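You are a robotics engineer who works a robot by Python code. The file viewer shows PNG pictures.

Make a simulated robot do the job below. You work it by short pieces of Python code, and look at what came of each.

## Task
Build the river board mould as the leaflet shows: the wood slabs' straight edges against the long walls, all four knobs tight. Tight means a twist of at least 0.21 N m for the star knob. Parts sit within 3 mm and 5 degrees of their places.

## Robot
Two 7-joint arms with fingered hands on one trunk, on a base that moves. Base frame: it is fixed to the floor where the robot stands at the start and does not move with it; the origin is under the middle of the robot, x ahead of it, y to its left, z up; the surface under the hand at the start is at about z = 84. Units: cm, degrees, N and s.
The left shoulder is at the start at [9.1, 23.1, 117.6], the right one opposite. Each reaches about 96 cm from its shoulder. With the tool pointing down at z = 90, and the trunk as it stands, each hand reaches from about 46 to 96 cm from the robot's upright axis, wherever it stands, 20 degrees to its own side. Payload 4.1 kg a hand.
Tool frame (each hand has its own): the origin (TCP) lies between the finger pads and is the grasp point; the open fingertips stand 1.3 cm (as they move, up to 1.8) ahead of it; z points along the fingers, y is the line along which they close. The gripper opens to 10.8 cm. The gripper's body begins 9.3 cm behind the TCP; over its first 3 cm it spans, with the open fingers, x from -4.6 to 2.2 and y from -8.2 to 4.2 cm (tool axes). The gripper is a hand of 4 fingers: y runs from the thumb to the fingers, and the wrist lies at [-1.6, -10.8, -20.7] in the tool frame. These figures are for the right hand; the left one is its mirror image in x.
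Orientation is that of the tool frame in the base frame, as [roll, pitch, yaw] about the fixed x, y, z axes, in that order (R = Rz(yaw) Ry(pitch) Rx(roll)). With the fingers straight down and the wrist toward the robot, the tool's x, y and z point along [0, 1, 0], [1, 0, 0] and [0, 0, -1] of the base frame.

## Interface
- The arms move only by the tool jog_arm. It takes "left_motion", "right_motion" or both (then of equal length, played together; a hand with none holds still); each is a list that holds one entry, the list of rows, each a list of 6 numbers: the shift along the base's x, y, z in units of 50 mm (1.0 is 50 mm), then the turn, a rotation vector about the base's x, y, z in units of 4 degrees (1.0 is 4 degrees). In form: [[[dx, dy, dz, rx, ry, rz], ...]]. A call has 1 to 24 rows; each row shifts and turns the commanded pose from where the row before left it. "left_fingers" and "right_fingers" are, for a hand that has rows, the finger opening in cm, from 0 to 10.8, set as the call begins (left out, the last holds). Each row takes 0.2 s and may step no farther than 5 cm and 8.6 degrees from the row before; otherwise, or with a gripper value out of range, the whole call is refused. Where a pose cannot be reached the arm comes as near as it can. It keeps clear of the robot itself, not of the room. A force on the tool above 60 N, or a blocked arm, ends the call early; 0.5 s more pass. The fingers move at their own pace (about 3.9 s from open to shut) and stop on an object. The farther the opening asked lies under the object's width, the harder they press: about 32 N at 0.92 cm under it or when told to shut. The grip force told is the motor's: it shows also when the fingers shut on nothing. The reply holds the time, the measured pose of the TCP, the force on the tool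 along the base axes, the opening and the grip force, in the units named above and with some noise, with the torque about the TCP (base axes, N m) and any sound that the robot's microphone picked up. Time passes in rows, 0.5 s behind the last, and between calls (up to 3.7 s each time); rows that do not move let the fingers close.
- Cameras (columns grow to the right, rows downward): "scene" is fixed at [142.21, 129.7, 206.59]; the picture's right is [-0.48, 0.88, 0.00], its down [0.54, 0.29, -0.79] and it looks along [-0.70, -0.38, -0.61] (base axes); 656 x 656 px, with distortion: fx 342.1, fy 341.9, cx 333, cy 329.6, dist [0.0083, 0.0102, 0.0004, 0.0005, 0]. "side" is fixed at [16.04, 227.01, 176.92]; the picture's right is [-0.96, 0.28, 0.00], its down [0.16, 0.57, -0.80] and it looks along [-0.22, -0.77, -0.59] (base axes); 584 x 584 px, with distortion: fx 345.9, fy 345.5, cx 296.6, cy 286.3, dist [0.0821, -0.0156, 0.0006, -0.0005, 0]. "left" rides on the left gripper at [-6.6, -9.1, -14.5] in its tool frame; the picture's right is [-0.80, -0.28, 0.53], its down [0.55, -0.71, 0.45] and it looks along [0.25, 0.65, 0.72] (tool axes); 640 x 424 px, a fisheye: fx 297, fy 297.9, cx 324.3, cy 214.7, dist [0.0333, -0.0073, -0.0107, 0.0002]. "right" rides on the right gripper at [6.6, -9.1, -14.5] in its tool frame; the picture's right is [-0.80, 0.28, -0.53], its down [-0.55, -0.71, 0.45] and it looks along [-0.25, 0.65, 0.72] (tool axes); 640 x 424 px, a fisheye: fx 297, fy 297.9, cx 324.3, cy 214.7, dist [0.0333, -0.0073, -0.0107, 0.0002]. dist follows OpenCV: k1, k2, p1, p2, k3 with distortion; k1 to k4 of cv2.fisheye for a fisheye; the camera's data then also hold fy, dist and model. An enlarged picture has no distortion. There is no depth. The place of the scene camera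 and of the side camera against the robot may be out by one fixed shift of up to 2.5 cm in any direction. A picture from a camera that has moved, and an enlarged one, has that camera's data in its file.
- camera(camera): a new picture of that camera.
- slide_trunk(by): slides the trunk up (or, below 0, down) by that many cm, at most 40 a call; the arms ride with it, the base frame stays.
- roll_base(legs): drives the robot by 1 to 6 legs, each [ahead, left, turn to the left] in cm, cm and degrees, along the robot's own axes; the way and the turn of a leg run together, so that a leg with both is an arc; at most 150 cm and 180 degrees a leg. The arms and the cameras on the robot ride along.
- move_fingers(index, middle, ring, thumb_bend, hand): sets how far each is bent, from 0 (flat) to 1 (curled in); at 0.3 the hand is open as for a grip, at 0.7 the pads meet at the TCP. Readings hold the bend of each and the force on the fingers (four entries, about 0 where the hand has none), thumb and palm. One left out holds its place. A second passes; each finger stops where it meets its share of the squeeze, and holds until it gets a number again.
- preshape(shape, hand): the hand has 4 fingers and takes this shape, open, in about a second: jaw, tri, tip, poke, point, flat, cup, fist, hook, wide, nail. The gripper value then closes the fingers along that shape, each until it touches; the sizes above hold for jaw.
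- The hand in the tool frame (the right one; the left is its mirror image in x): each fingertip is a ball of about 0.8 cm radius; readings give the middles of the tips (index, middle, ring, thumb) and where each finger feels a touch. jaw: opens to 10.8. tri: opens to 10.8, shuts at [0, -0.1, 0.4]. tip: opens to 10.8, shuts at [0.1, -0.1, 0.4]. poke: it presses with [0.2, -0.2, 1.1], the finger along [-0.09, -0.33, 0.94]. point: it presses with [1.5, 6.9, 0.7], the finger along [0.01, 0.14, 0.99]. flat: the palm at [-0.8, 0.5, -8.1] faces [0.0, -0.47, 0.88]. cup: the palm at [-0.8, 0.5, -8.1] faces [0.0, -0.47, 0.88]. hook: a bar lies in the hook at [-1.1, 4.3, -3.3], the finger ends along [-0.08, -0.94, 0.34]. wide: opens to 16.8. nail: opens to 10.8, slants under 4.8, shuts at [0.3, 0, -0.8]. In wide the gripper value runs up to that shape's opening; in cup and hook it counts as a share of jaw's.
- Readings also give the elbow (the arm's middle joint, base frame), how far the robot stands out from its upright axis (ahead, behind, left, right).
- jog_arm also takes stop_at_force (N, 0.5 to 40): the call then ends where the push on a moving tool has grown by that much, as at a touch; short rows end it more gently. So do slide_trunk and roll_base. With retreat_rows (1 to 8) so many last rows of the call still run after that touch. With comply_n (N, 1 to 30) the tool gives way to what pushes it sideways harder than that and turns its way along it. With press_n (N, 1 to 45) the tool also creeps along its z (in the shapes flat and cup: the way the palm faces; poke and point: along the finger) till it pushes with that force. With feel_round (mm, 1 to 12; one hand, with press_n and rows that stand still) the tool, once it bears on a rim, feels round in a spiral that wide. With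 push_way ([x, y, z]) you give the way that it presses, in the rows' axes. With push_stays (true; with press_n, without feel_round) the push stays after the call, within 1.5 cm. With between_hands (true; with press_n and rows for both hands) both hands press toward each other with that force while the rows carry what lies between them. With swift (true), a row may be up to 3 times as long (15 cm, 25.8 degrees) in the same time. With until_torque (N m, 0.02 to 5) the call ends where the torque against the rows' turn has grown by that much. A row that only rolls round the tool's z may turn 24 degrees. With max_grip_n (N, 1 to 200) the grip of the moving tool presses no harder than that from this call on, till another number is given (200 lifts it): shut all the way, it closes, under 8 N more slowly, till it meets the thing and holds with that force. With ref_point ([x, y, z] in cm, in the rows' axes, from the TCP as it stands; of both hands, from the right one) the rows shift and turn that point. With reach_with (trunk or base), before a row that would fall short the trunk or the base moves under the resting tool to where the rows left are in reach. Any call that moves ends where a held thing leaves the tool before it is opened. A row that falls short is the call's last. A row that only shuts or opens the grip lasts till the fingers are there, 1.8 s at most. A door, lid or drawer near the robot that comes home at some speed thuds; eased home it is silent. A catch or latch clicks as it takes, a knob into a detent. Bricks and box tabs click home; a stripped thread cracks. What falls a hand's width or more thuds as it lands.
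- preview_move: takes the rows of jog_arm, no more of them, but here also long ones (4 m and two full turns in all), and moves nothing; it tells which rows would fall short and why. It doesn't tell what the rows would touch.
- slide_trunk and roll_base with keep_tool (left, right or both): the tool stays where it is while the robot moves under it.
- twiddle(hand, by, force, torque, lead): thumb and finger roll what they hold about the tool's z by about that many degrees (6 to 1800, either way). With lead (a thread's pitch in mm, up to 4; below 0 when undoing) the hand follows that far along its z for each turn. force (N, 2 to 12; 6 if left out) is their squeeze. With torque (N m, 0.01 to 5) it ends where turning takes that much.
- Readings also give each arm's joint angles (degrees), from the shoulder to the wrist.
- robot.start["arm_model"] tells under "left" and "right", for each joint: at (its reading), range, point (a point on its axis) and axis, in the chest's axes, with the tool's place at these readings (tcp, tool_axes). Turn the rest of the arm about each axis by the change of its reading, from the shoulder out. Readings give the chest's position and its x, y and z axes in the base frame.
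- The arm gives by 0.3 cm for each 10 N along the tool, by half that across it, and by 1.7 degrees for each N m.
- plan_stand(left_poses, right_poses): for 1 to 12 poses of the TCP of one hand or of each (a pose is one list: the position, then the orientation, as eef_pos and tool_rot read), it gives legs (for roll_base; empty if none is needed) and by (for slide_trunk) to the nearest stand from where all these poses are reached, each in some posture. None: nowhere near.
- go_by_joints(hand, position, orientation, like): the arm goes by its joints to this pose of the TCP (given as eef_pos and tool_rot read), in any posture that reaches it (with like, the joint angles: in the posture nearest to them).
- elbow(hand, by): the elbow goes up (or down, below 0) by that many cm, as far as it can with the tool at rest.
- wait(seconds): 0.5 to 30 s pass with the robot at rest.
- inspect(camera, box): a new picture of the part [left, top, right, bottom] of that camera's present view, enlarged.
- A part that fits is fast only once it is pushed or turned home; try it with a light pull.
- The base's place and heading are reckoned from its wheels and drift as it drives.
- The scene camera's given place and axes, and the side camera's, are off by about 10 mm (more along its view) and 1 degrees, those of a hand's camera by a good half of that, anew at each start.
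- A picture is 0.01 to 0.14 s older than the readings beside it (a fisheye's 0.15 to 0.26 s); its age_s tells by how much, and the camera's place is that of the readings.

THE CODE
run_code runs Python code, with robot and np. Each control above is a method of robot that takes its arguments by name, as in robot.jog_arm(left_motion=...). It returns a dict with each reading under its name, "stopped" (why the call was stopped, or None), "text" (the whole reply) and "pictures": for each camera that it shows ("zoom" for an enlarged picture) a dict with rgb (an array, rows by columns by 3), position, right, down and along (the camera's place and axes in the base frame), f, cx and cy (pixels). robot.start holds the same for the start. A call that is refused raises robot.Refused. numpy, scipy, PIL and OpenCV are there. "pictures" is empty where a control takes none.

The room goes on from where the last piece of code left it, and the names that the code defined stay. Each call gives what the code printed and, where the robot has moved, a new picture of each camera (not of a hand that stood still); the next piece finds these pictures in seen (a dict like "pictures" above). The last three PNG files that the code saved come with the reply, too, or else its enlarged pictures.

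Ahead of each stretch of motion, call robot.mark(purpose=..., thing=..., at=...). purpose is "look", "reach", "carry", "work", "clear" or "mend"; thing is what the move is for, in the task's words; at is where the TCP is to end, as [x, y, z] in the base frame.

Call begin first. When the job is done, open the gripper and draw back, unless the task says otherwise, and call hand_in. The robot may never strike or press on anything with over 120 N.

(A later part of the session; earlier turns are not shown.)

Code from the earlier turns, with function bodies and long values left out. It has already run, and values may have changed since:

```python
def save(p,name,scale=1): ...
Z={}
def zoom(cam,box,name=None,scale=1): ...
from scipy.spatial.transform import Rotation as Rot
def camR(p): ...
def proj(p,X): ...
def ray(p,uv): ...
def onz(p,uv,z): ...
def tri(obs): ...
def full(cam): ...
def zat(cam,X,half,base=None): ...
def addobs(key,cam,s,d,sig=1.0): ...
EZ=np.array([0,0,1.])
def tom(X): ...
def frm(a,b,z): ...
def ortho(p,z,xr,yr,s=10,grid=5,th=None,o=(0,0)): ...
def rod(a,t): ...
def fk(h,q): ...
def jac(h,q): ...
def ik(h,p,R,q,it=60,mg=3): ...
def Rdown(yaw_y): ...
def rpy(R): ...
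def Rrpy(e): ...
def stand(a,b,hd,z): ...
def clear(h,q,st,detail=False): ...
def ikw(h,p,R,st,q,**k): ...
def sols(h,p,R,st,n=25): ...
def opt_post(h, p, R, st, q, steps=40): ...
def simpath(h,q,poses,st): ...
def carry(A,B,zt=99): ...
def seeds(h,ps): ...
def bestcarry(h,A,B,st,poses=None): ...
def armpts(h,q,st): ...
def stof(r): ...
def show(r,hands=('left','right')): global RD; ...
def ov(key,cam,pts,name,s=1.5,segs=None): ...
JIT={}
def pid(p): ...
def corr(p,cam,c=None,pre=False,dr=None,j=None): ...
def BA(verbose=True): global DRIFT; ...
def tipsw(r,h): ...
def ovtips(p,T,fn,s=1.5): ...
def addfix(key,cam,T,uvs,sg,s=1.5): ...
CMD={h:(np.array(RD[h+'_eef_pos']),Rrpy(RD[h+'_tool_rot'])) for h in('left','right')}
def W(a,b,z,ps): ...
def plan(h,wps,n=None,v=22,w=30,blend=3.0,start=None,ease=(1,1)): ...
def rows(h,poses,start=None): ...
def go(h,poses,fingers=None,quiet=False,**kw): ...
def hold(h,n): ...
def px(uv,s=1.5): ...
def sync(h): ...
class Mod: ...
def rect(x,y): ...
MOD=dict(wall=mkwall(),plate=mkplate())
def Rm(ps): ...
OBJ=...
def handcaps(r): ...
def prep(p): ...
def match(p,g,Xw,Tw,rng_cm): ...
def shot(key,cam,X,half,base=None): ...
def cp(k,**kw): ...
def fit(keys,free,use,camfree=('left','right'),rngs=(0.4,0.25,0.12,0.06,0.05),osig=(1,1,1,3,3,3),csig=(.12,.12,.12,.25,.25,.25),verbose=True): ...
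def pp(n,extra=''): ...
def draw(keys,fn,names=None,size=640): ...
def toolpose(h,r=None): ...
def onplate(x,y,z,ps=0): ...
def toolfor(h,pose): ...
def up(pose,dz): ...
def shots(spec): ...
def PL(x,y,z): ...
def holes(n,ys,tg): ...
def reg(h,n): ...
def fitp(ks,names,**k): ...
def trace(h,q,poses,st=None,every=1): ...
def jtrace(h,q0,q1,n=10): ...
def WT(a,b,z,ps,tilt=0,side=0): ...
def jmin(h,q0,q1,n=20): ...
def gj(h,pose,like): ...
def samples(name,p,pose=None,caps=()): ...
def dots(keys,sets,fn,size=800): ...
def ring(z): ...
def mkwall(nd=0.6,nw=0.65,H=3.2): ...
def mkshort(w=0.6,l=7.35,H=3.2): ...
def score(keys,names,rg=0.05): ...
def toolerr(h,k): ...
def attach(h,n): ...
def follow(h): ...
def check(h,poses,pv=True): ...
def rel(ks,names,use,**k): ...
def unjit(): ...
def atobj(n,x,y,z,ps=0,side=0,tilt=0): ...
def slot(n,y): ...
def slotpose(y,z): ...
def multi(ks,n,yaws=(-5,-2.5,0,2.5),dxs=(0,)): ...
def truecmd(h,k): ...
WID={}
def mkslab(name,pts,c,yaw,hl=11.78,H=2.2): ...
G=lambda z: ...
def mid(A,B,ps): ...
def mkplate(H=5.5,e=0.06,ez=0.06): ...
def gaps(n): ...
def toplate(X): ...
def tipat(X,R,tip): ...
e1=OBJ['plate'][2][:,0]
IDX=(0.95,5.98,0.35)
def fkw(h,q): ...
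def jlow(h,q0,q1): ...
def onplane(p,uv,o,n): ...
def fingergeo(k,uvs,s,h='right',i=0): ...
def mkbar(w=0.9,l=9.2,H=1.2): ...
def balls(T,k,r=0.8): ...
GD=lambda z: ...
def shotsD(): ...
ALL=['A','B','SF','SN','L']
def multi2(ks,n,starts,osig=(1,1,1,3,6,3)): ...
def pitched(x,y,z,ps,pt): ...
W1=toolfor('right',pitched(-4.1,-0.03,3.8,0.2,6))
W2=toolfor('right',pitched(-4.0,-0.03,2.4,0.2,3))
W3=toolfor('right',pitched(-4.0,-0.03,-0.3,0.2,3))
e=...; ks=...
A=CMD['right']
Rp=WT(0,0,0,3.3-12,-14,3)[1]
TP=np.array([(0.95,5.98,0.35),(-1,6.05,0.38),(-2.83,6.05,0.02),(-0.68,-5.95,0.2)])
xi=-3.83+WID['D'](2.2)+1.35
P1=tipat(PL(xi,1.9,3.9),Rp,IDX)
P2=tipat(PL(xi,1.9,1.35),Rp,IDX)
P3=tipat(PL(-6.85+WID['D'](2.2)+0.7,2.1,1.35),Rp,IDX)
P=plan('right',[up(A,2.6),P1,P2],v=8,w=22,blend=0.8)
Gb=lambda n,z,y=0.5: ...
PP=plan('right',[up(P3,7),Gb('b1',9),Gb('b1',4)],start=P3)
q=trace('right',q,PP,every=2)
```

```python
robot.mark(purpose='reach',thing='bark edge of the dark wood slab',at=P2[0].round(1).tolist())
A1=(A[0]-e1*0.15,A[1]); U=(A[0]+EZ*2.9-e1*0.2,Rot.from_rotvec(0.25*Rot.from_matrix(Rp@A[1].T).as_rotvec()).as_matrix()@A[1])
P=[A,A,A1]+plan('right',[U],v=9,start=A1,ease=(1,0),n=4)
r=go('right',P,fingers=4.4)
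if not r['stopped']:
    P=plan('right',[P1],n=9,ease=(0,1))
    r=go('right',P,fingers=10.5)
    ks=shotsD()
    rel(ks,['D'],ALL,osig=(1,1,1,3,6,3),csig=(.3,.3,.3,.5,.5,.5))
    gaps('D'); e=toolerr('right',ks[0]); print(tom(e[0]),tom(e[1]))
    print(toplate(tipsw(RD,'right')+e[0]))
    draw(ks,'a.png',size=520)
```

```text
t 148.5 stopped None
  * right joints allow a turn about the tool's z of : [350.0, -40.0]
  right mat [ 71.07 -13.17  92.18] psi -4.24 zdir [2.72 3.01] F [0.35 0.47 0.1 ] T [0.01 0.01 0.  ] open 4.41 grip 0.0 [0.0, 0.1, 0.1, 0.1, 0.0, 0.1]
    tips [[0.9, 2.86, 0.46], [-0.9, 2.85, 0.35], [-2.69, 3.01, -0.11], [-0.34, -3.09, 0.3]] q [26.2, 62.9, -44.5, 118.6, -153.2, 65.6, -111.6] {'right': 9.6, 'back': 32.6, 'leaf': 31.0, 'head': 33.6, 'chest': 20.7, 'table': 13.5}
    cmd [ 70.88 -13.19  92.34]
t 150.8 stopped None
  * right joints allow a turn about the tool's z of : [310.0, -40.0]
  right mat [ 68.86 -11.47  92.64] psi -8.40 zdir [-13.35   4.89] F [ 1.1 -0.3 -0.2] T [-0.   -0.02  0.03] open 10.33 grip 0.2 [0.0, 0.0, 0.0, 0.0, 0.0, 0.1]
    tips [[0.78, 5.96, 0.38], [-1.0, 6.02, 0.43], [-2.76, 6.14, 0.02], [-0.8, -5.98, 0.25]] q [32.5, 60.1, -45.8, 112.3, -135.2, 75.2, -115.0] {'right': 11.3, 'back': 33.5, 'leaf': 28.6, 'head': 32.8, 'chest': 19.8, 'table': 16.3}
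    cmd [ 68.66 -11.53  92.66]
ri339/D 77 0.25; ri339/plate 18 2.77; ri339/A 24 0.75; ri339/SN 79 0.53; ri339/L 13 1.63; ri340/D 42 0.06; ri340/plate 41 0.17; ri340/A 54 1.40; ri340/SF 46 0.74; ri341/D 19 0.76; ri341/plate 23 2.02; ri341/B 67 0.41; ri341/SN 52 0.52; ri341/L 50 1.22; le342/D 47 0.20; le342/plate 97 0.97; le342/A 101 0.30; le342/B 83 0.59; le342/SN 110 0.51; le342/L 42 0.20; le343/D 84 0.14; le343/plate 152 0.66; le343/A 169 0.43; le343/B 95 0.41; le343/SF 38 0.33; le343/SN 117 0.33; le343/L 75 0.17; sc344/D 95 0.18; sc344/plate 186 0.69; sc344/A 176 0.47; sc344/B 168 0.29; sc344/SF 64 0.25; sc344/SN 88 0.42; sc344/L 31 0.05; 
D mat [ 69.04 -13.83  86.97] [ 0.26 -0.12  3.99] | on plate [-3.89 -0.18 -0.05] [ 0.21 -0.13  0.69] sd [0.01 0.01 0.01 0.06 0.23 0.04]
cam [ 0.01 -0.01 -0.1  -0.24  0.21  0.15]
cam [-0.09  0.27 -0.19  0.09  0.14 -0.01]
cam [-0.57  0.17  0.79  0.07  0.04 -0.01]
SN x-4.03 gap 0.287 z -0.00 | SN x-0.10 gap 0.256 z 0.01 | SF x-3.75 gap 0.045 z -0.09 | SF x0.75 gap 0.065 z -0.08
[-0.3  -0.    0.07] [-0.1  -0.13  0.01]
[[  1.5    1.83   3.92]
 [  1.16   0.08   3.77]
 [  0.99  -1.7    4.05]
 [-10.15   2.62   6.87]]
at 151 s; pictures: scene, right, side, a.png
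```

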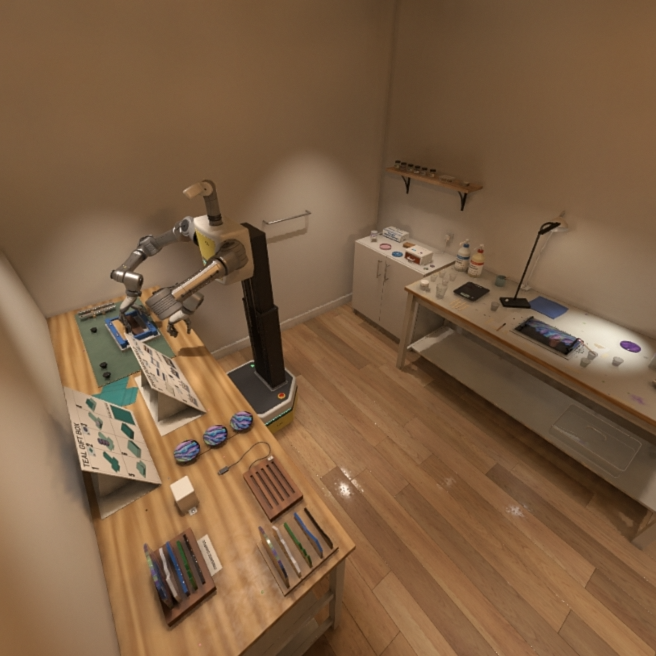

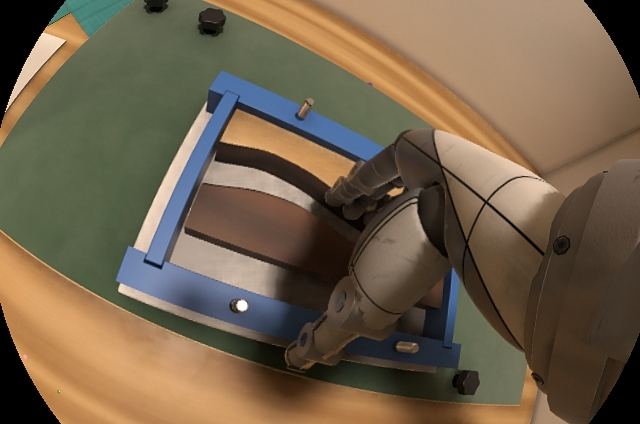

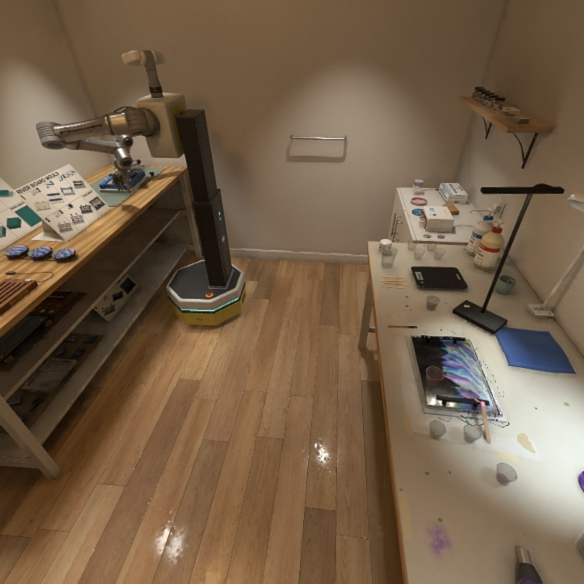

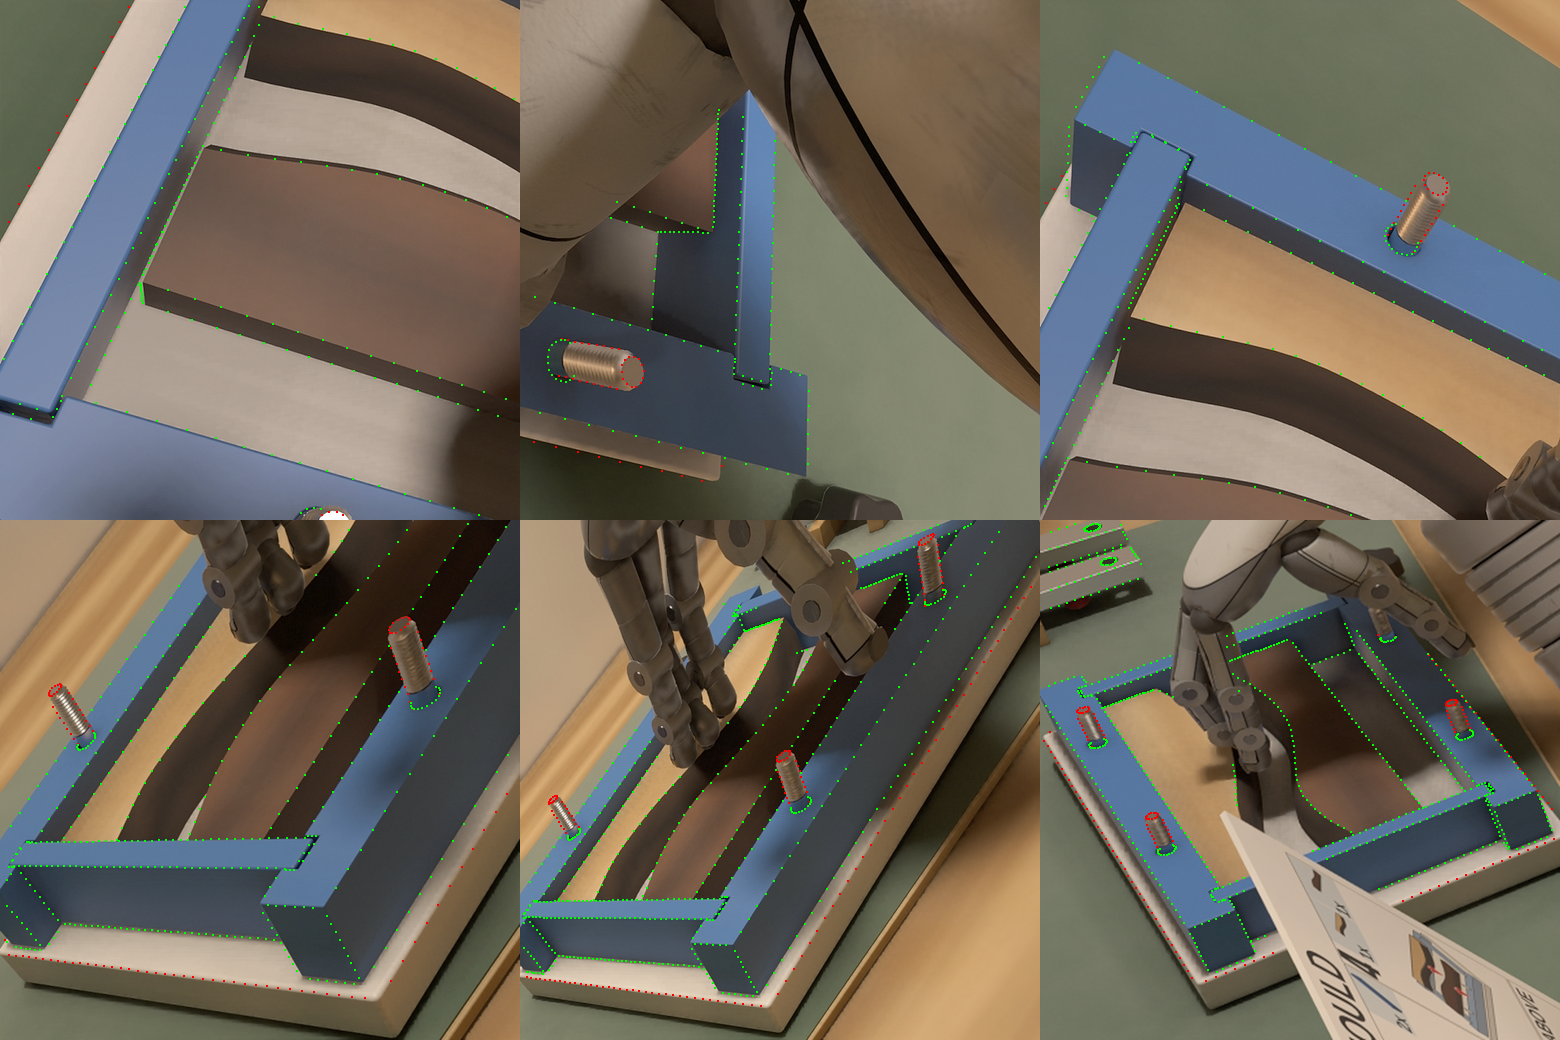

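```python
robot.mark(purpose='work',thing='dark wood slab, pushed against the near long wall',at=P3[0].round(1).tolist())
P3=tipat(PL(-2.2,2.05,1.35),Rp,IDX)
P=plan('right',[P2,P3],v=3,blend=0.5)
r=go('right',P,stop_at_force=5)
OBJ['D'][1],OBJ['D'][2]=onplate(-6.8,-0.05,-0.04,0)
ks=shotsD()
rel(ks,['D'],ALL,osig=(.5,.5,.1,1,1,2),csig=(.3,.3,.3,.5,.5,.5))
gaps('D'); e=toolerr('right',ks[0]); print(tom(e[0]),tom(e[1]))
print(toplate(tipsw(RD,'right')+e[0]))
draw(ks,'a.png',size=520)
```

```text
t 152.8 stopped stopped in row 7 (right hand): the force on the tool changed by as much as was asked; the commanded pose now lies on the row's line, as far along as the tool got
  * right_touch : [None, [-1.01, 7.26, -0.63], None, None]
  * right joints allow a turn about the tool's z of : [310.0, -40.0]
  * stopped in row 7 (right hand) : the force on the tool changed by as much as was asked; the commanded pose now lies on the row's line, as far along as the tool got
  right mat [ 68.78 -11.36  90.37] psi -8.58 zdir [-13.13   5.  ] F [-0.07 -0.35  0.8 ] T [-0.02 -0.07  0.01] open 10.3 grip 0.1 [0.0, 1.0, 0.0, 0.0, 0.1, 0.0]
    tips [[0.78, 5.96, 0.38], [-0.98, 5.96, 0.47], [-2.76, 6.14, 0.02], [-0.8, -5.98, 0.25]] q [31.4, 59.0, -47.1, 110.6, -137.4, 73.2, -114.9] {'right': 11.6, 'back': 33.5, 'leaf': 28.2, 'head': 32.9, 'chest': 19.6, 'table': 14.2}
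    cmd [ 68.78 -11.36  90.37]
ri345/D 19 0.04; ri345/plate 10 3.36; ri345/A 13 1.53; ri345/SN 65 0.47; ri345/L 11 1.63; ri346/D 5 0.08; ri346/plate 34 0.09; ri346/A 54 1.37; ri346/SF 23 0.58; ri347/plate 27 2.46; ri347/B 70 0.41; ri347/SN 49 0.70; ri347/L 46 1.30; le348/D 2 1.35; le348/plate 99 0.99; le348/A 97 0.40; le348/B 83 0.55; le348/SN 110 0.52; le348/L 37 0.17; le349/D 12 0.72; le349/plate 153 0.69; le349/A 166 0.48; le349/B 75 0.34; le349/SF 39 0.18; le349/SN 118 0.35; le349/L 40 0.21; sc350/D 4 1.99; sc350/plate 178 0.68; sc350/A 120 0.46; sc350/B 167 0.31; sc350/SF 35 0.17; sc350/SN 87 0.49; sc350/L 29 0.17; 
D mat [ 65.9  -14.02  86.97] [0.18 0.07 3.51] | on plate [-7.04 -0.19 -0.05] [0.13 0.05 0.21] sd [0.13 0.02 0.08 0.48 0.85 0.34]
cam [ 0.05 -0.   -0.1  -0.22  0.23  0.14]
cam [-0.18  0.2  -0.16 -0.01  0.21 -0.04]
cam [-0.47  0.    0.89 -0.01  0.    0.03]
SN x-7.08 gap 0.287 z -0.02 | SN x-3.14 gap 0.289 z -0.02 | SF x-7.00 gap 0.056 z -0.07 | SF x-2.50 gap 0.037 z -0.08
[-0.27  0.06  0.04] [-0.2  -0.07 -0.03]
[[  1.47   1.99   1.63]
 [  1.07   0.28   1.46]
 [  0.95  -1.53   1.76]
 [-10.19   2.83   4.54]]
at 153 s; pictures: scene, right, side, a.png
```

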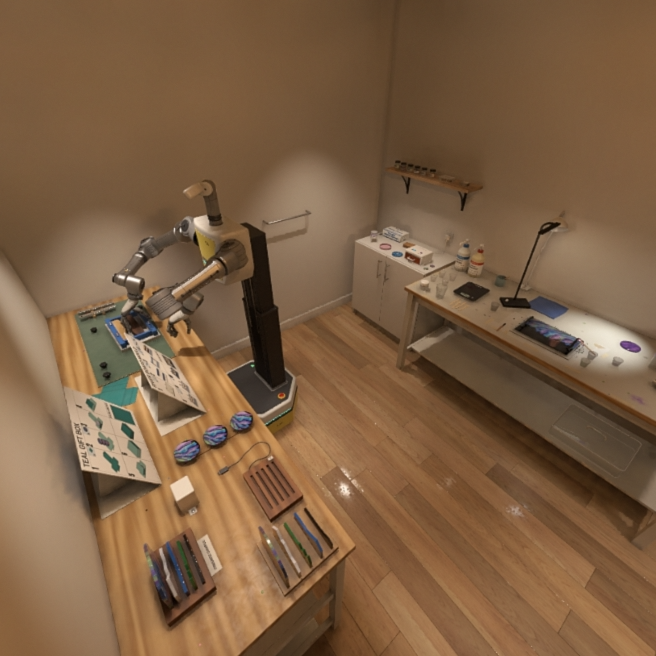

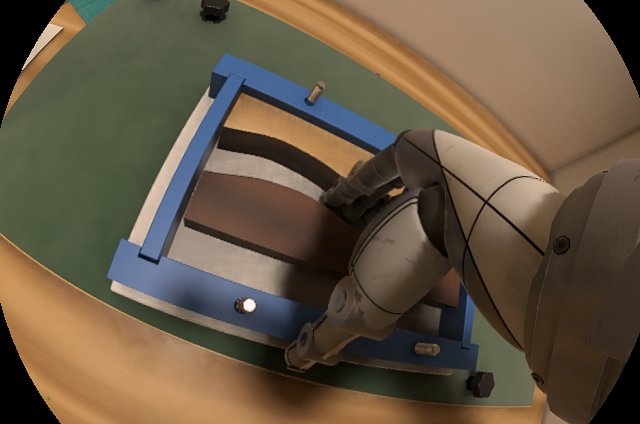

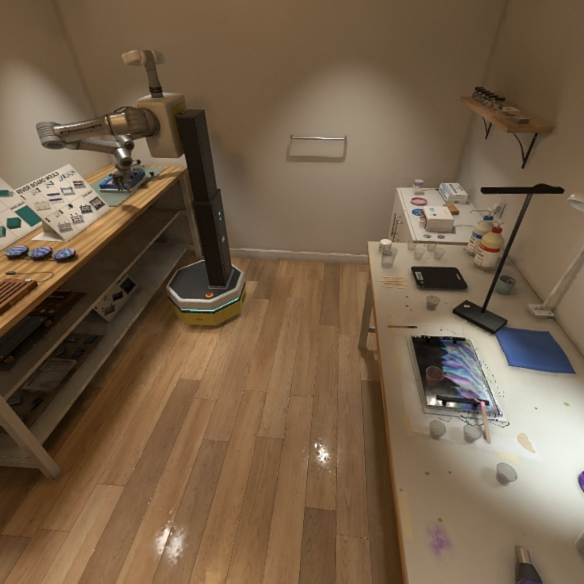

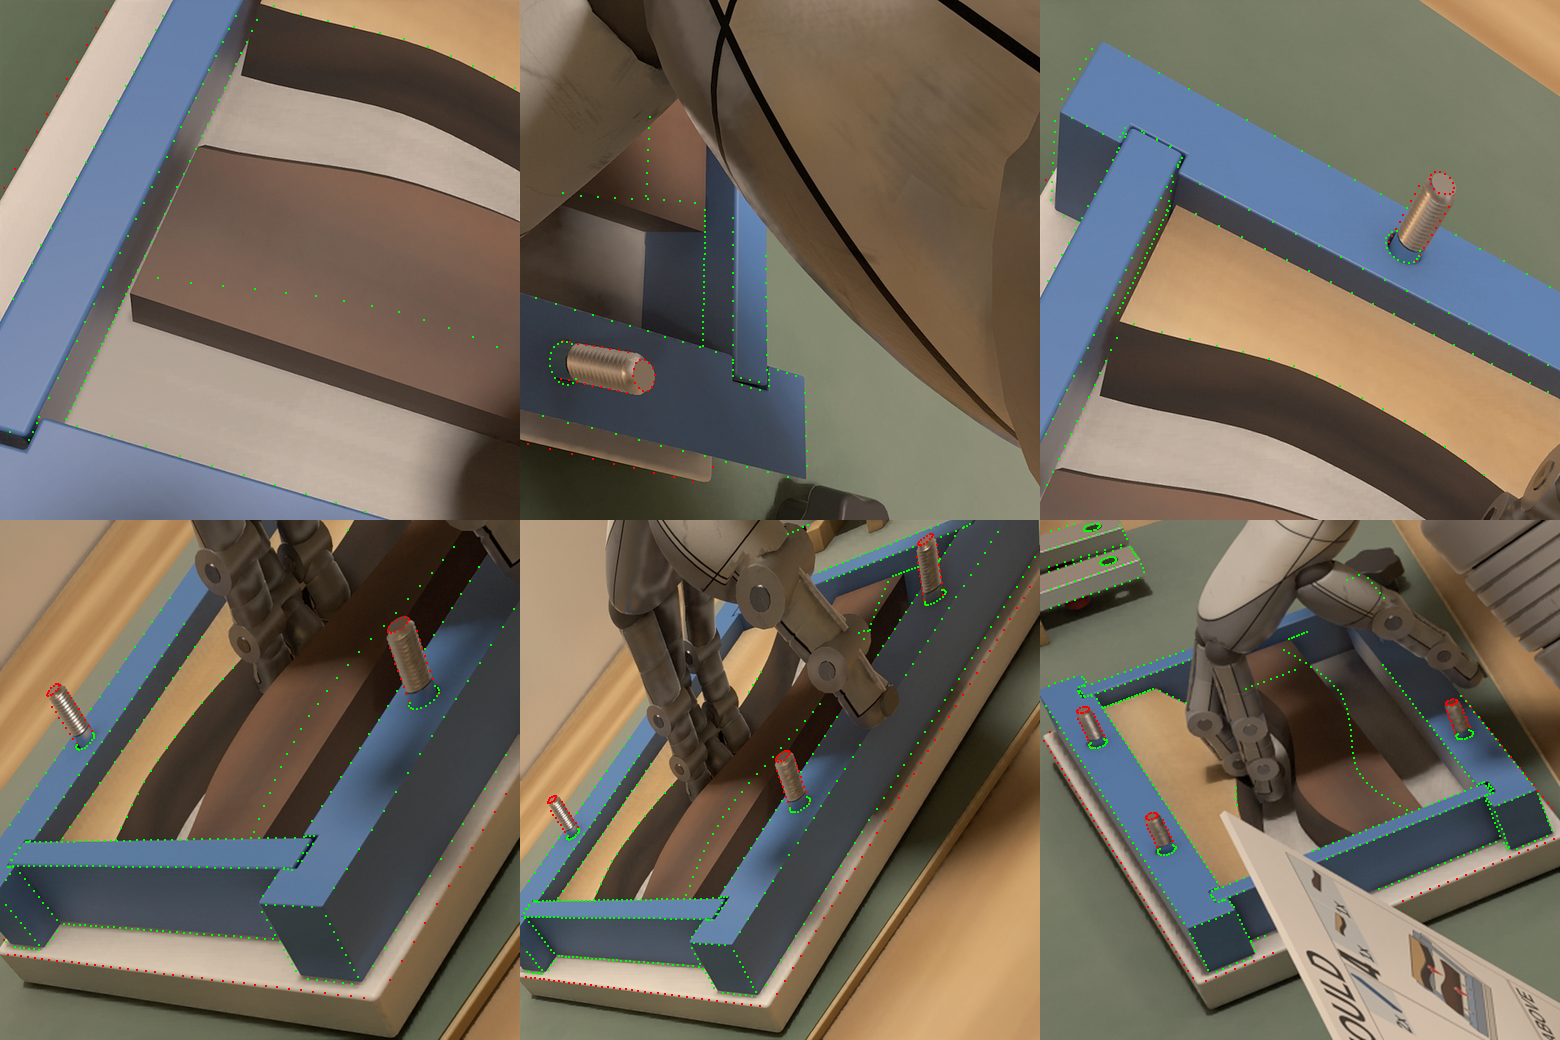

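```python
truecmd('right',ks[0])
Pm=tipat(PL(0.9,2.0,1.4),Rp,IDX); P3=tipat(PL(-2.25,2.15,1.35),Rp,IDX)
P=plan('right',[Pm,P3],v=2.8,blend=0.3)
r=go('right',P,stop_at_force=6)
ks=shotsD()
rel(ks,['D'],ALL,osig=(.5,.5,.1,1,1,2),csig=(.3,.3,.3,.5,.5,.5))
gaps('D'); e=toolerr('right',ks[0]); print(tom(e[0]),tom(e[1]))
print(toplate(tipsw(RD,'right')+e[0]))
draw(ks,'a.png',size=520)
```

```text
tool true [ 68.51 -11.3   90.41]
t 155.5 stopped None
  * right_touch : [[0.82, 5.65, 0.66], [-0.95, 5.59, 0.69], None, None]
  * right joints allow a turn about the tool's z of : [310.0, -40.0]
  right mat [ 65.1  -11.66  90.33] psi -8.46 zdir [-13.03   5.06] F [ 3.98 -0.18 -0.5 ] T [-0.04 -0.14  0.05] open 10.23 grip 0.0 [2.2, 1.6, 0.2, 0.0, 0.0, 0.1]
    tips [[0.87, 6.26, 0.28], [-0.96, 6.25, 0.4], [-2.76, 6.14, 0.02], [-0.69, -5.97, 0.19]] q [28.3, 61.3, -47.5, 116.9, -139.6, 73.8, -111.1] {'right': 10.3, 'back': 37.2, 'leaf': 30.0, 'head': 33.4, 'chest': 20.2, 'table': 14.0}
    cmd [ 64.74 -11.5   90.11]
ri351/D 35 0.07; ri351/plate 20 3.01; ri351/A 15 1.62; ri351/B 16 0.69; ri351/SN 83 0.53; ri351/L 26 0.62; ri352/D 9 0.05; ri352/plate 39 0.29; ri352/A 50 1.43; ri352/SF 5 1.12; ri353/plate 32 2.49; ri353/B 73 0.62; ri353/SN 70 0.45; ri353/L 50 0.52; le354/D 22 0.45; le354/plate 109 1.11; le354/A 93 0.39; le354/B 97 0.51; le354/SN 109 0.37; le354/L 46 0.15; le355/D 30 0.26; le355/plate 156 0.82; le355/A 139 0.40; le355/B 94 0.32; le355/SF 17 0.53; le355/SN 116 0.27; le355/L 46 0.19; sc356/D 64 0.10; sc356/plate 207 0.59; sc356/A 147 0.50; sc356/B 167 0.27; sc356/SF 66 0.19; sc356/SN 88 0.38; sc356/L 46 0.12; 
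D mat [ 66.09 -13.75  86.97] [0.42 0.03 3.24] | on plate [-6.83  0.07 -0.04] [ 0.37  0.02 -0.07] sd [0.02 0.01 0.04 0.16 0.7  0.1 ]
cam [ 0.07 -0.06 -0.08 -0.29  0.15  0.09]
cam [-0.2   0.07 -0.17 -0.04  0.16  0.03]
cam [-0.48  0.03  0.87 -0.01  0.    0.03]
SN x-6.82 gap 0.031 z 0.03 | SN x-2.88 gap 0.052 z 0.03 | SF x-6.85 gap 0.313 z -0.12 | SF x-2.35 gap 0.273 z -0.12
[-0.19  0.14  0.06] [-0.14 -0.04 -0.09]
[[ -1.81   2.01   1.66]
 [ -2.24   0.24   1.45]
 [ -2.65  -1.53   1.75]
 [-13.75   2.9    4.57]]
at 155 s; pictures: scene, right, side, a.png
```

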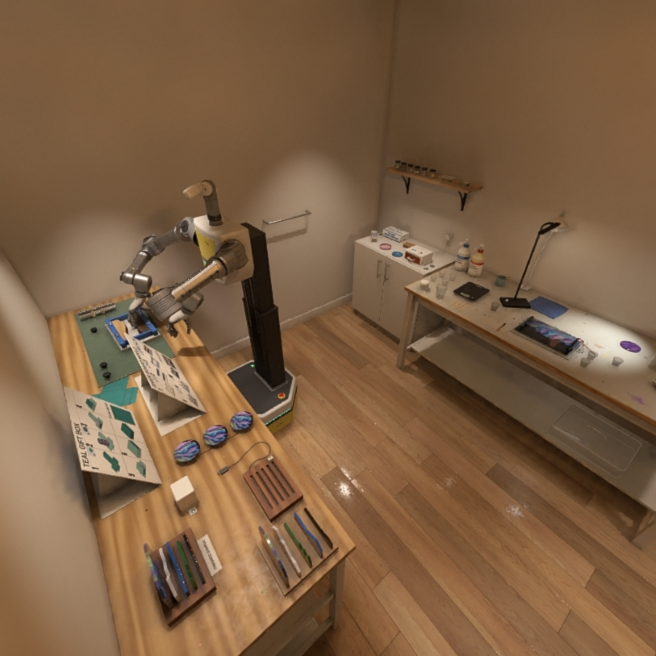

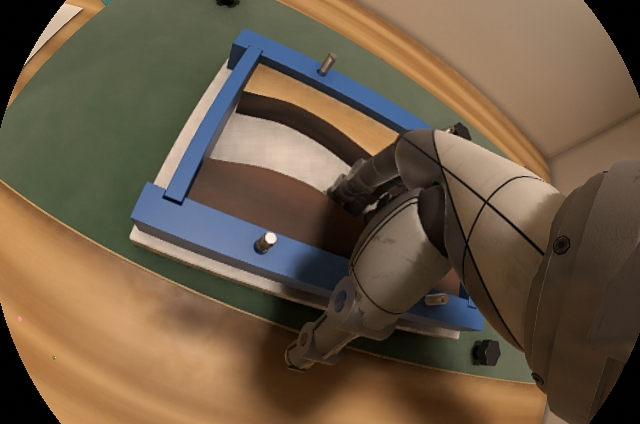

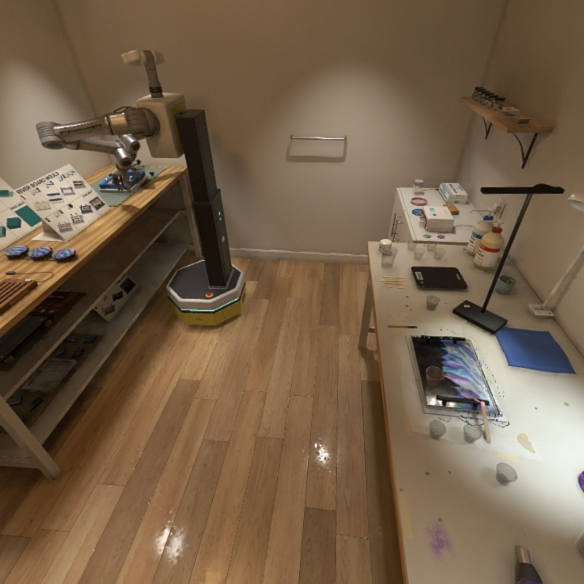

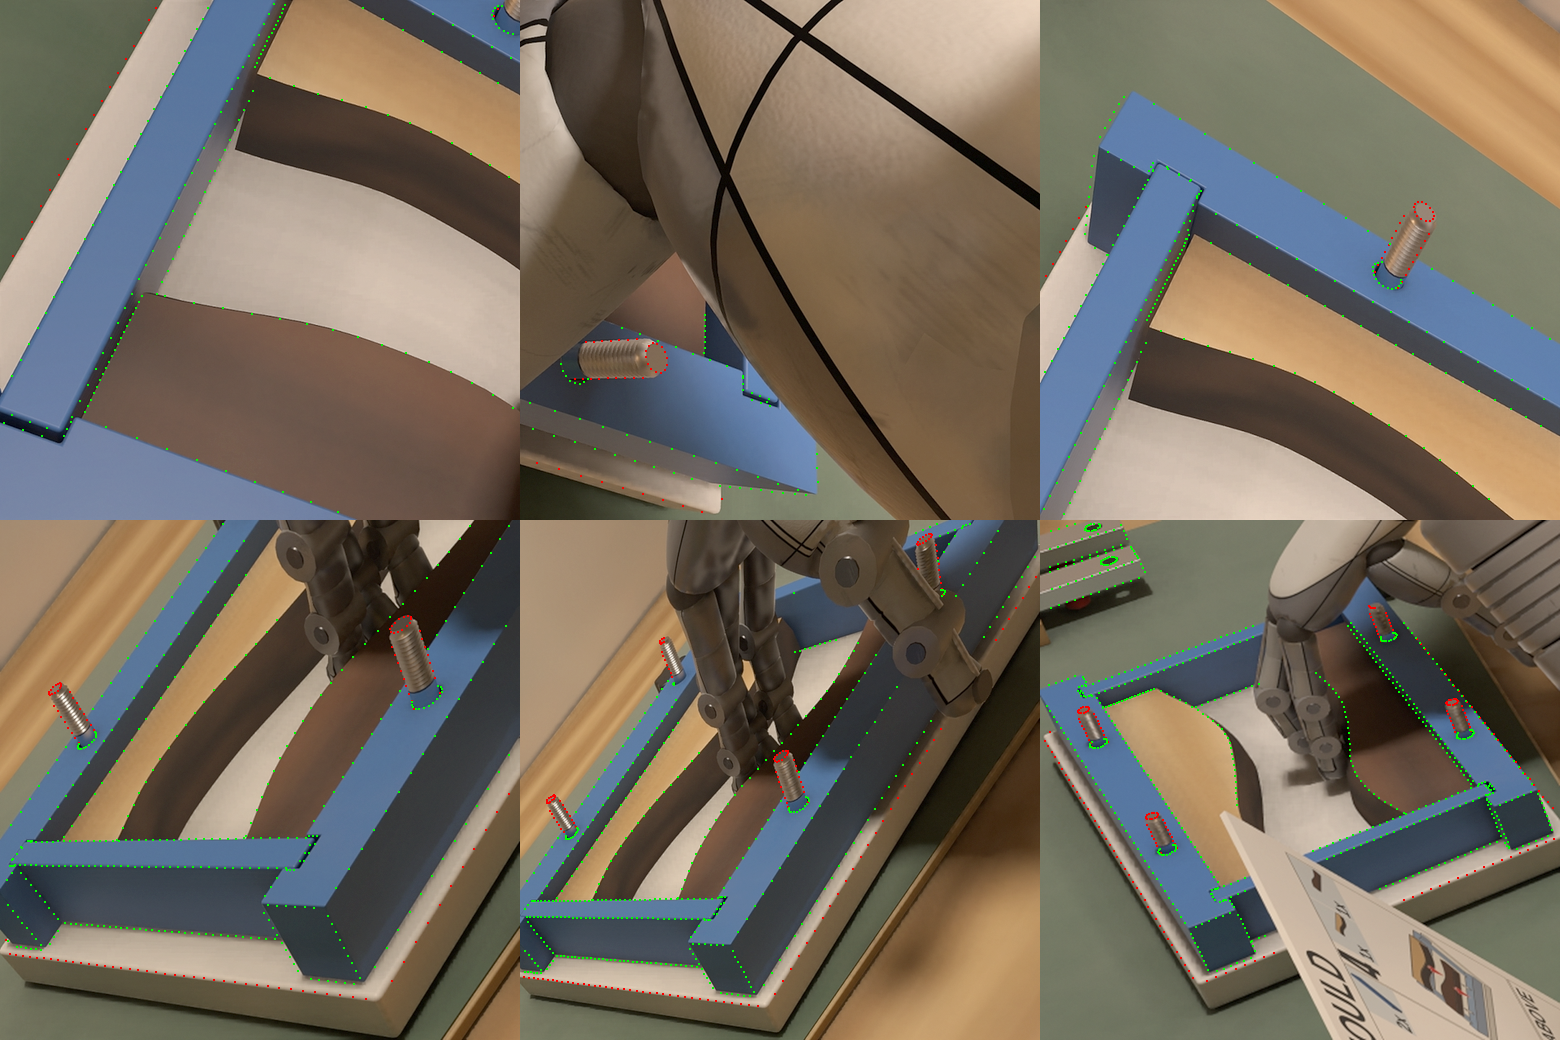

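```python
OBJ['D'][1],OBJ['D'][2]=onplate(-6.83,0.07,-0.04,-0.07)
unjit()
A=CMD['right']
Gb=lambda n,z,x=0.0,y=0.2: atobj(n,x,y,z,0,0)
robot.mark(purpose='reach',thing='aluminium bar',at=Gb('b2',1.05)[0].round(1).tolist())
P=plan('right',[(A[0]+e1*1.6+EZ*0.8,A[1]),(A[0]+e1*2.2+EZ*7.5,A[1]),Gb('b2',9,0.15),Gb('b2',3.8,0.15)],v=22,w=34,blend=1.5)
for p,R in P[:8]: print(toplate(p+TP@R.T).round(1).tolist())
if check('right',P):
    r=go('right',P,fingers=3.8)
    def shotsB(n):
        _,t,R=OBJ[n]
        return shots([('right',t+R@[0,6,1],75),('right',t+R@[0,-7,1],70),('right',frm(86,-44,87),90),('scene',t+EZ*2,20)])
    ks=shotsB('b2')
    i=pid(Z[ks[0]]); JIT[i]=np.array([-0.07,0.25,-0.25,-0.1,-0.1,0])
    fit(ks,['b2'],['b1'],camfree=('right',),csig=(.4,.4,.4,.4,.4,.4),osig=(.02,.02,.02,.1,.1,.1))
    e=toolerr('right',ks[0]); print(tom(e[0]),tom(e[1]))
    _,t,R=OBJ['b2']; print((tipsw(RD,'right')+e[0]-t)@R)
    draw(ks,'a.png',size=640)
```

```text
[[-2.0, 2.2, 1.5], [-2.4, 0.2, 1.3], [-2.7, -1.6, 1.6], [-13.7, 3.0, 4.4]]
[[-0.7, 2.2, 2.8], [-1.0, 0.2, 2.7], [-1.4, -1.6, 2.9], [-12.3, 3.0, 5.8]]
[[-0.2, 2.2, 6.9], [-0.6, 0.2, 6.8], [-0.9, -1.6, 7.0], [-11.9, 3.0, 9.9]]
[[0.6, 0.1, 8.8], [0.1, -1.8, 8.7], [-0.3, -3.5, 8.9], [-11.0, 1.7, 11.7]]
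[[1.7, -3.6, 8.7], [1.0, -5.5, 8.6], [0.4, -7.2, 8.9], [-9.7, -0.8, 11.4]]
[[2.7, -7.4, 8.6], [1.9, -9.1, 8.5], [1.0, -10.8, 8.8], [-8.3, -3.2, 11.1]]
[[3.7, -11.1, 8.5], [2.6, -12.7, 8.4], [1.6, -14.3, 8.8], [-6.8, -5.7, 10.8]]
[[4.6, -14.8, 8.4], [3.4, -16.3, 8.4], [2.2, -17.7, 8.7], [-5.2, -8.2, 10.5]]
n 19 max step 4.12 cm 6.53 deg sim q [  43.   54.  -37.   45. -149.   79.  -88.] clear 4.4 margin 15 err 0.01 dq 10
t 159.7 stopped None
  * right joints allow a turn about the tool's z of : [20.0, -70.0]
  right mat [ 84.87 -49.93  90.21] psi -90.70 zdir [-0.2  0.2] F [ 0.45 -0.03 -0.1 ] T [-0.01 -0.04  0.  ] open 3.63 grip 0.0 [0.1, 0.1, 0.0, 0.1, 0.1, 0.1]
    tips [[0.8, 2.57, 0.38], [-0.87, 2.68, 0.42], [-2.71, 2.7, 0.0], [-0.2, -2.69, 0.24]] q [45.5, 55.5, -42.7, 44.5, -144.6, 77.5, -87.0] {'right': 4.4, 'back': 14.5, 'leaf': 56.8, 'head': 30.4, 'chest': 18.5, 'table': 12.4}
    cmd [ 84.56 -49.65  90.01]
ri357/b2 87 0.13; ri357/b1 45 0.43; ri358/b2 51 0.26; ri358/b1 68 0.98; ri359/b2 27 0.13; ri359/b1 111 0.39; sc360/b2 174 0.45; sc360/b1 178 1.07; 
b2 mat [ 84.36 -49.47  86.23] [ -0.21  -0.47 -90.87] | on plate [  9.35 -36.64  -0.75] [ -0.19  -0.52 -94.17] sd [0.01 0.01 0.01 0.06 0.09 0.06]
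cam [ 0.13  0.3  -0.28  0.37 -0.24  0.41]
[-0.05  0.29  0.13] [-0.27 -0.54  0.01]
[[ 2.75  1.25  3.7 ]
 [ 2.87 -0.42  3.66]
 [ 2.9  -2.26  4.08]
 [-2.5   0.23  3.9 ]]
at 160 s; pictures: scene, right, side, a.png
```

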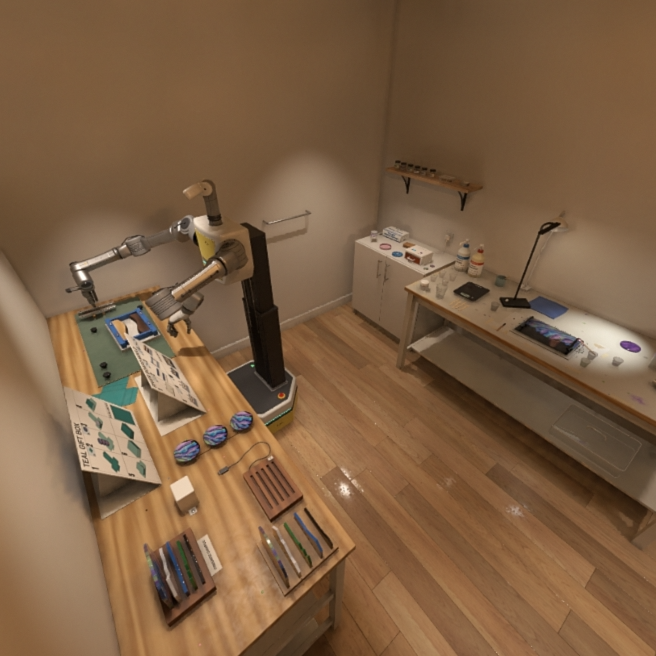

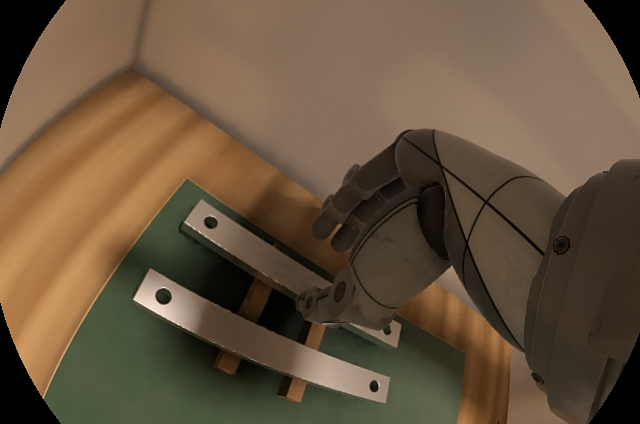

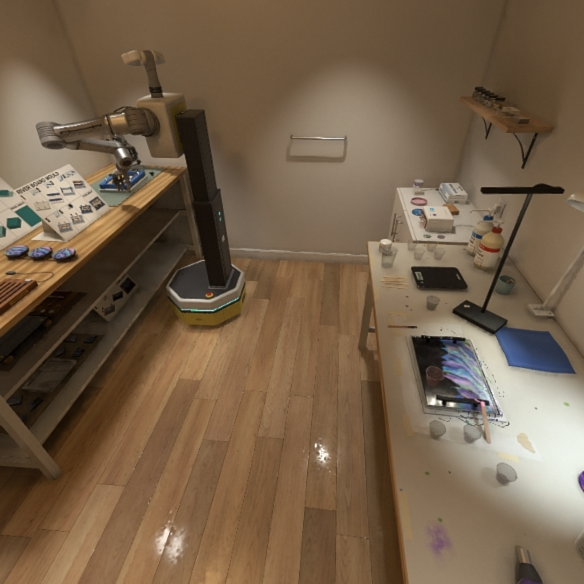

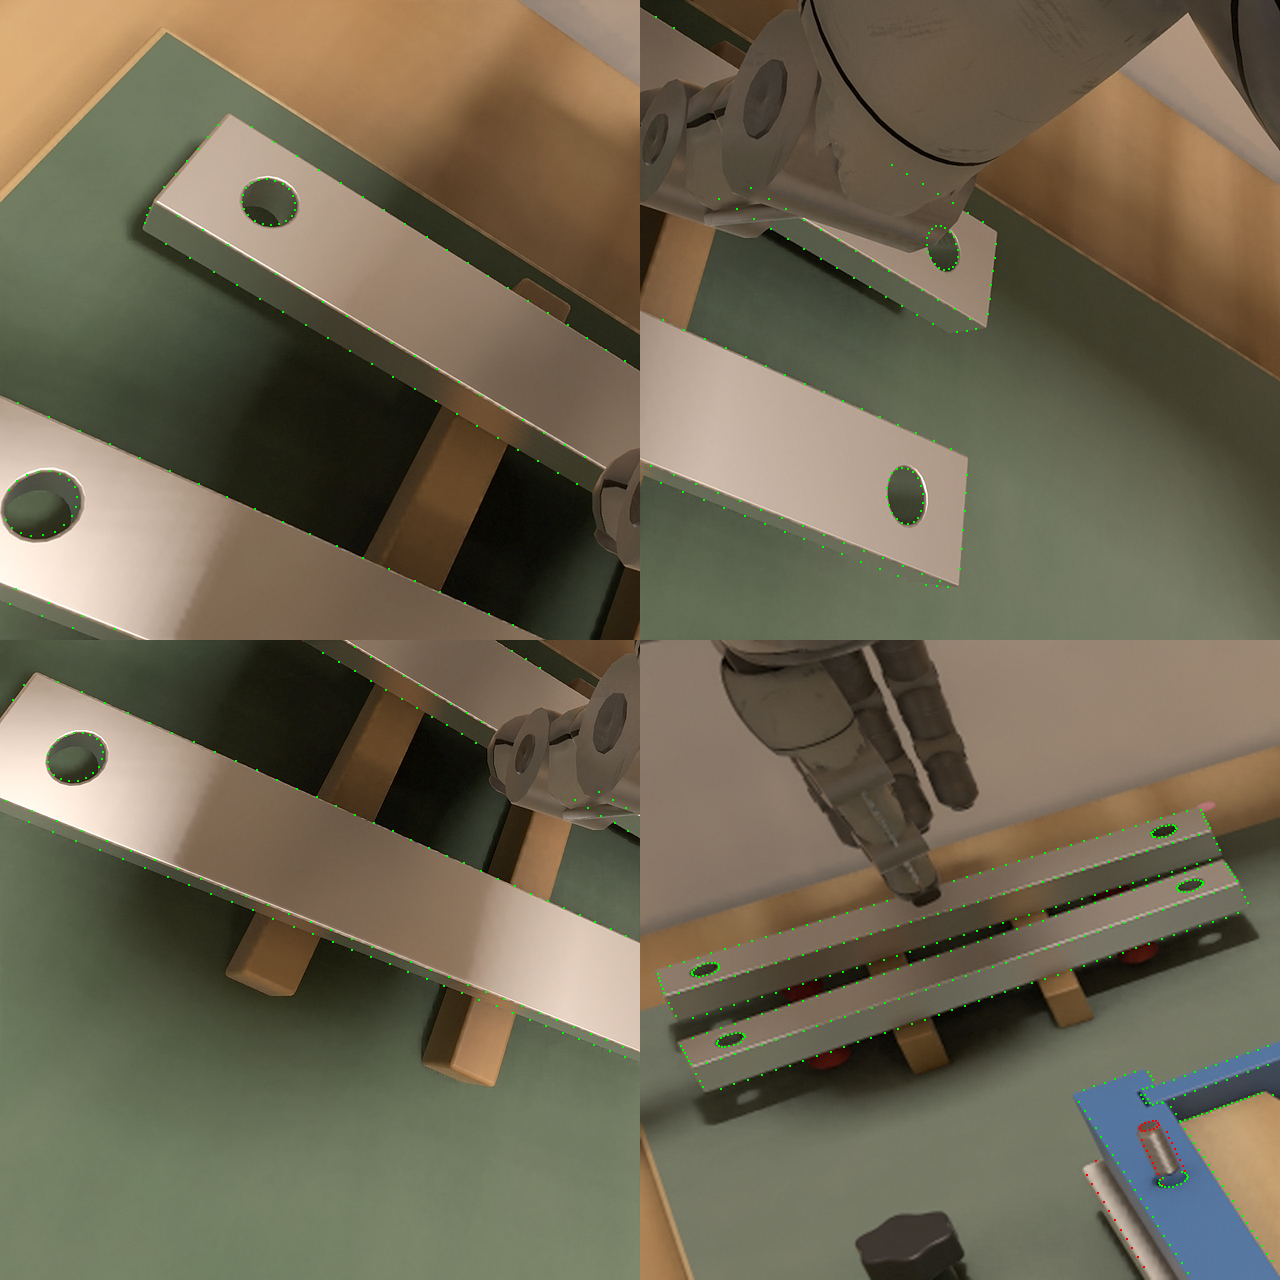

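```python
def mkbar2():
    w,l,H=1.1,9.5,1.2
    m=Mod(); m.prism(rect(w,l),0,H,bottom=0.4)
    for y in(-8,8): m.circ((0,y,H),0.49)
    m.boxes=[((-w,-l,0),(w,l,H))]; return m.done()
MOD['bar']=mkbar2()
CMD['right']=(frm(84.78,-49.72,90.22),CMD['right'][1])
P=plan('right',[Gb('b2',2.9,0.2),Gb('b2',1.03,0.2)],v=5,blend=0.4)
r=go('right',P,stop_at_force=3)
if not r['stopped']:
    r=go('right',hold('right',1),fingers=0,max_grip_n=20)
    ks=shotsB('b2')
    i=pid(Z[ks[0]]); JIT[i]=np.array([0.1,0.25,-0.25,0.2,-0.1,0.2])
    fit(ks,['b2'],['b1'],camfree=('right',),csig=(.4,.4,.4,.4,.4,.4))
    e=toolerr('right',ks[0]); print(tom(e[0]),tom(e[1]))
    _,t,R=OBJ['b2']; print((tipsw(RD,'right')+e[0]-t)@R)
    draw(ks,'a.png',size=640)
```

```text
t 162.0 stopped None
  * right joints allow a turn about the tool's z of : [20.0, -60.0]
  right mat [ 84.67 -49.84  86.94] psi -90.70 zdir [-0.1  0.2] F [ 0.28  0.12 -1.1 ] T [-0.02  0.02 -0.03] open 3.63 grip 0.0 [0.1, 0.0, 0.1, 0.0, 0.1, 0.0]
    tips [[0.8, 2.57, 0.38], [-0.87, 2.68, 0.42], [-2.71, 2.7, 0.0], [-0.2, -2.69, 0.24]] q [46.2, 53.2, -47.5, 38.9, -142.5, 72.5, -86.0] {'right': 4.3, 'back': 14.8, 'leaf': 56.9, 'head': 30.2, 'chest': 18.0, 'table': 9.1}
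    cmd [ 84.56 -49.67  87.26]
t 163.9 stopped None
  * left_mean force : [-0.14, 0.08, -0.21]
  * right_mean force : [-0.52, -0.69, 0.35]
  * right_touch : [[0.92, 0.85, 0.42], [-1.03, 0.92, 0.39], [-2.78, 1.93, 0.74], [-0.14, -1.34, 0.26]]
  * right joints allow a turn about the tool's z of : [20.0, -60.0]
  right mat [ 84.71 -49.91  86.92] psi -90.70 zdir [-0.2  0.1] F [-0.74 -1.61  1.7 ] T [-0.07  0.01  0.01] open 1.69 grip 20.1 [11.6, 6.2, 2.1, 0.0, 16.6, 0.0]
    tips [[0.89, 1.26, 0.43], [-1.0, 1.41, 0.43], [-2.84, 2.08, 0.02], [-0.11, -1.94, 0.31]] q [46.2, 53.2, -47.5, 38.9, -142.6, 72.5, -86.0] {'right': 4.3, 'back': 14.8, 'leaf': 56.9, 'head': 30.2, 'chest': 18.0, 'table': 9.1}
    cmd [ 84.56 -49.67  87.26]
ri361/b2 81 0.30; ri361/b1 18 0.13; ri362/b2 50 0.78; ri362/b1 67 0.90; ri363/b2 8 0.69; ri363/b1 92 0.36; sc364/b2 159 0.68; sc364/b1 174 1.15; 
b2 mat [ 84.37 -49.61  86.25] [ -0.21   1.26 -90.52] | on plate [  9.35 -36.79  -0.73] [ -0.19   1.21 -93.82] sd [0.01 0.01 0.01 0.1  0.31 0.1 ]
cam [-0.01  0.29 -0.31  0.2  -0.23  0.27]
[0.04 0.38 0.06] [-0.1  -0.39  0.01]
[[ 1.17  1.25  0.32]
 [ 1.31 -0.64  0.33]
 [ 1.96 -2.48  0.75]
 [-2.04  0.26  0.38]]
at 164 s; pictures: scene, right, side, a.png
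```

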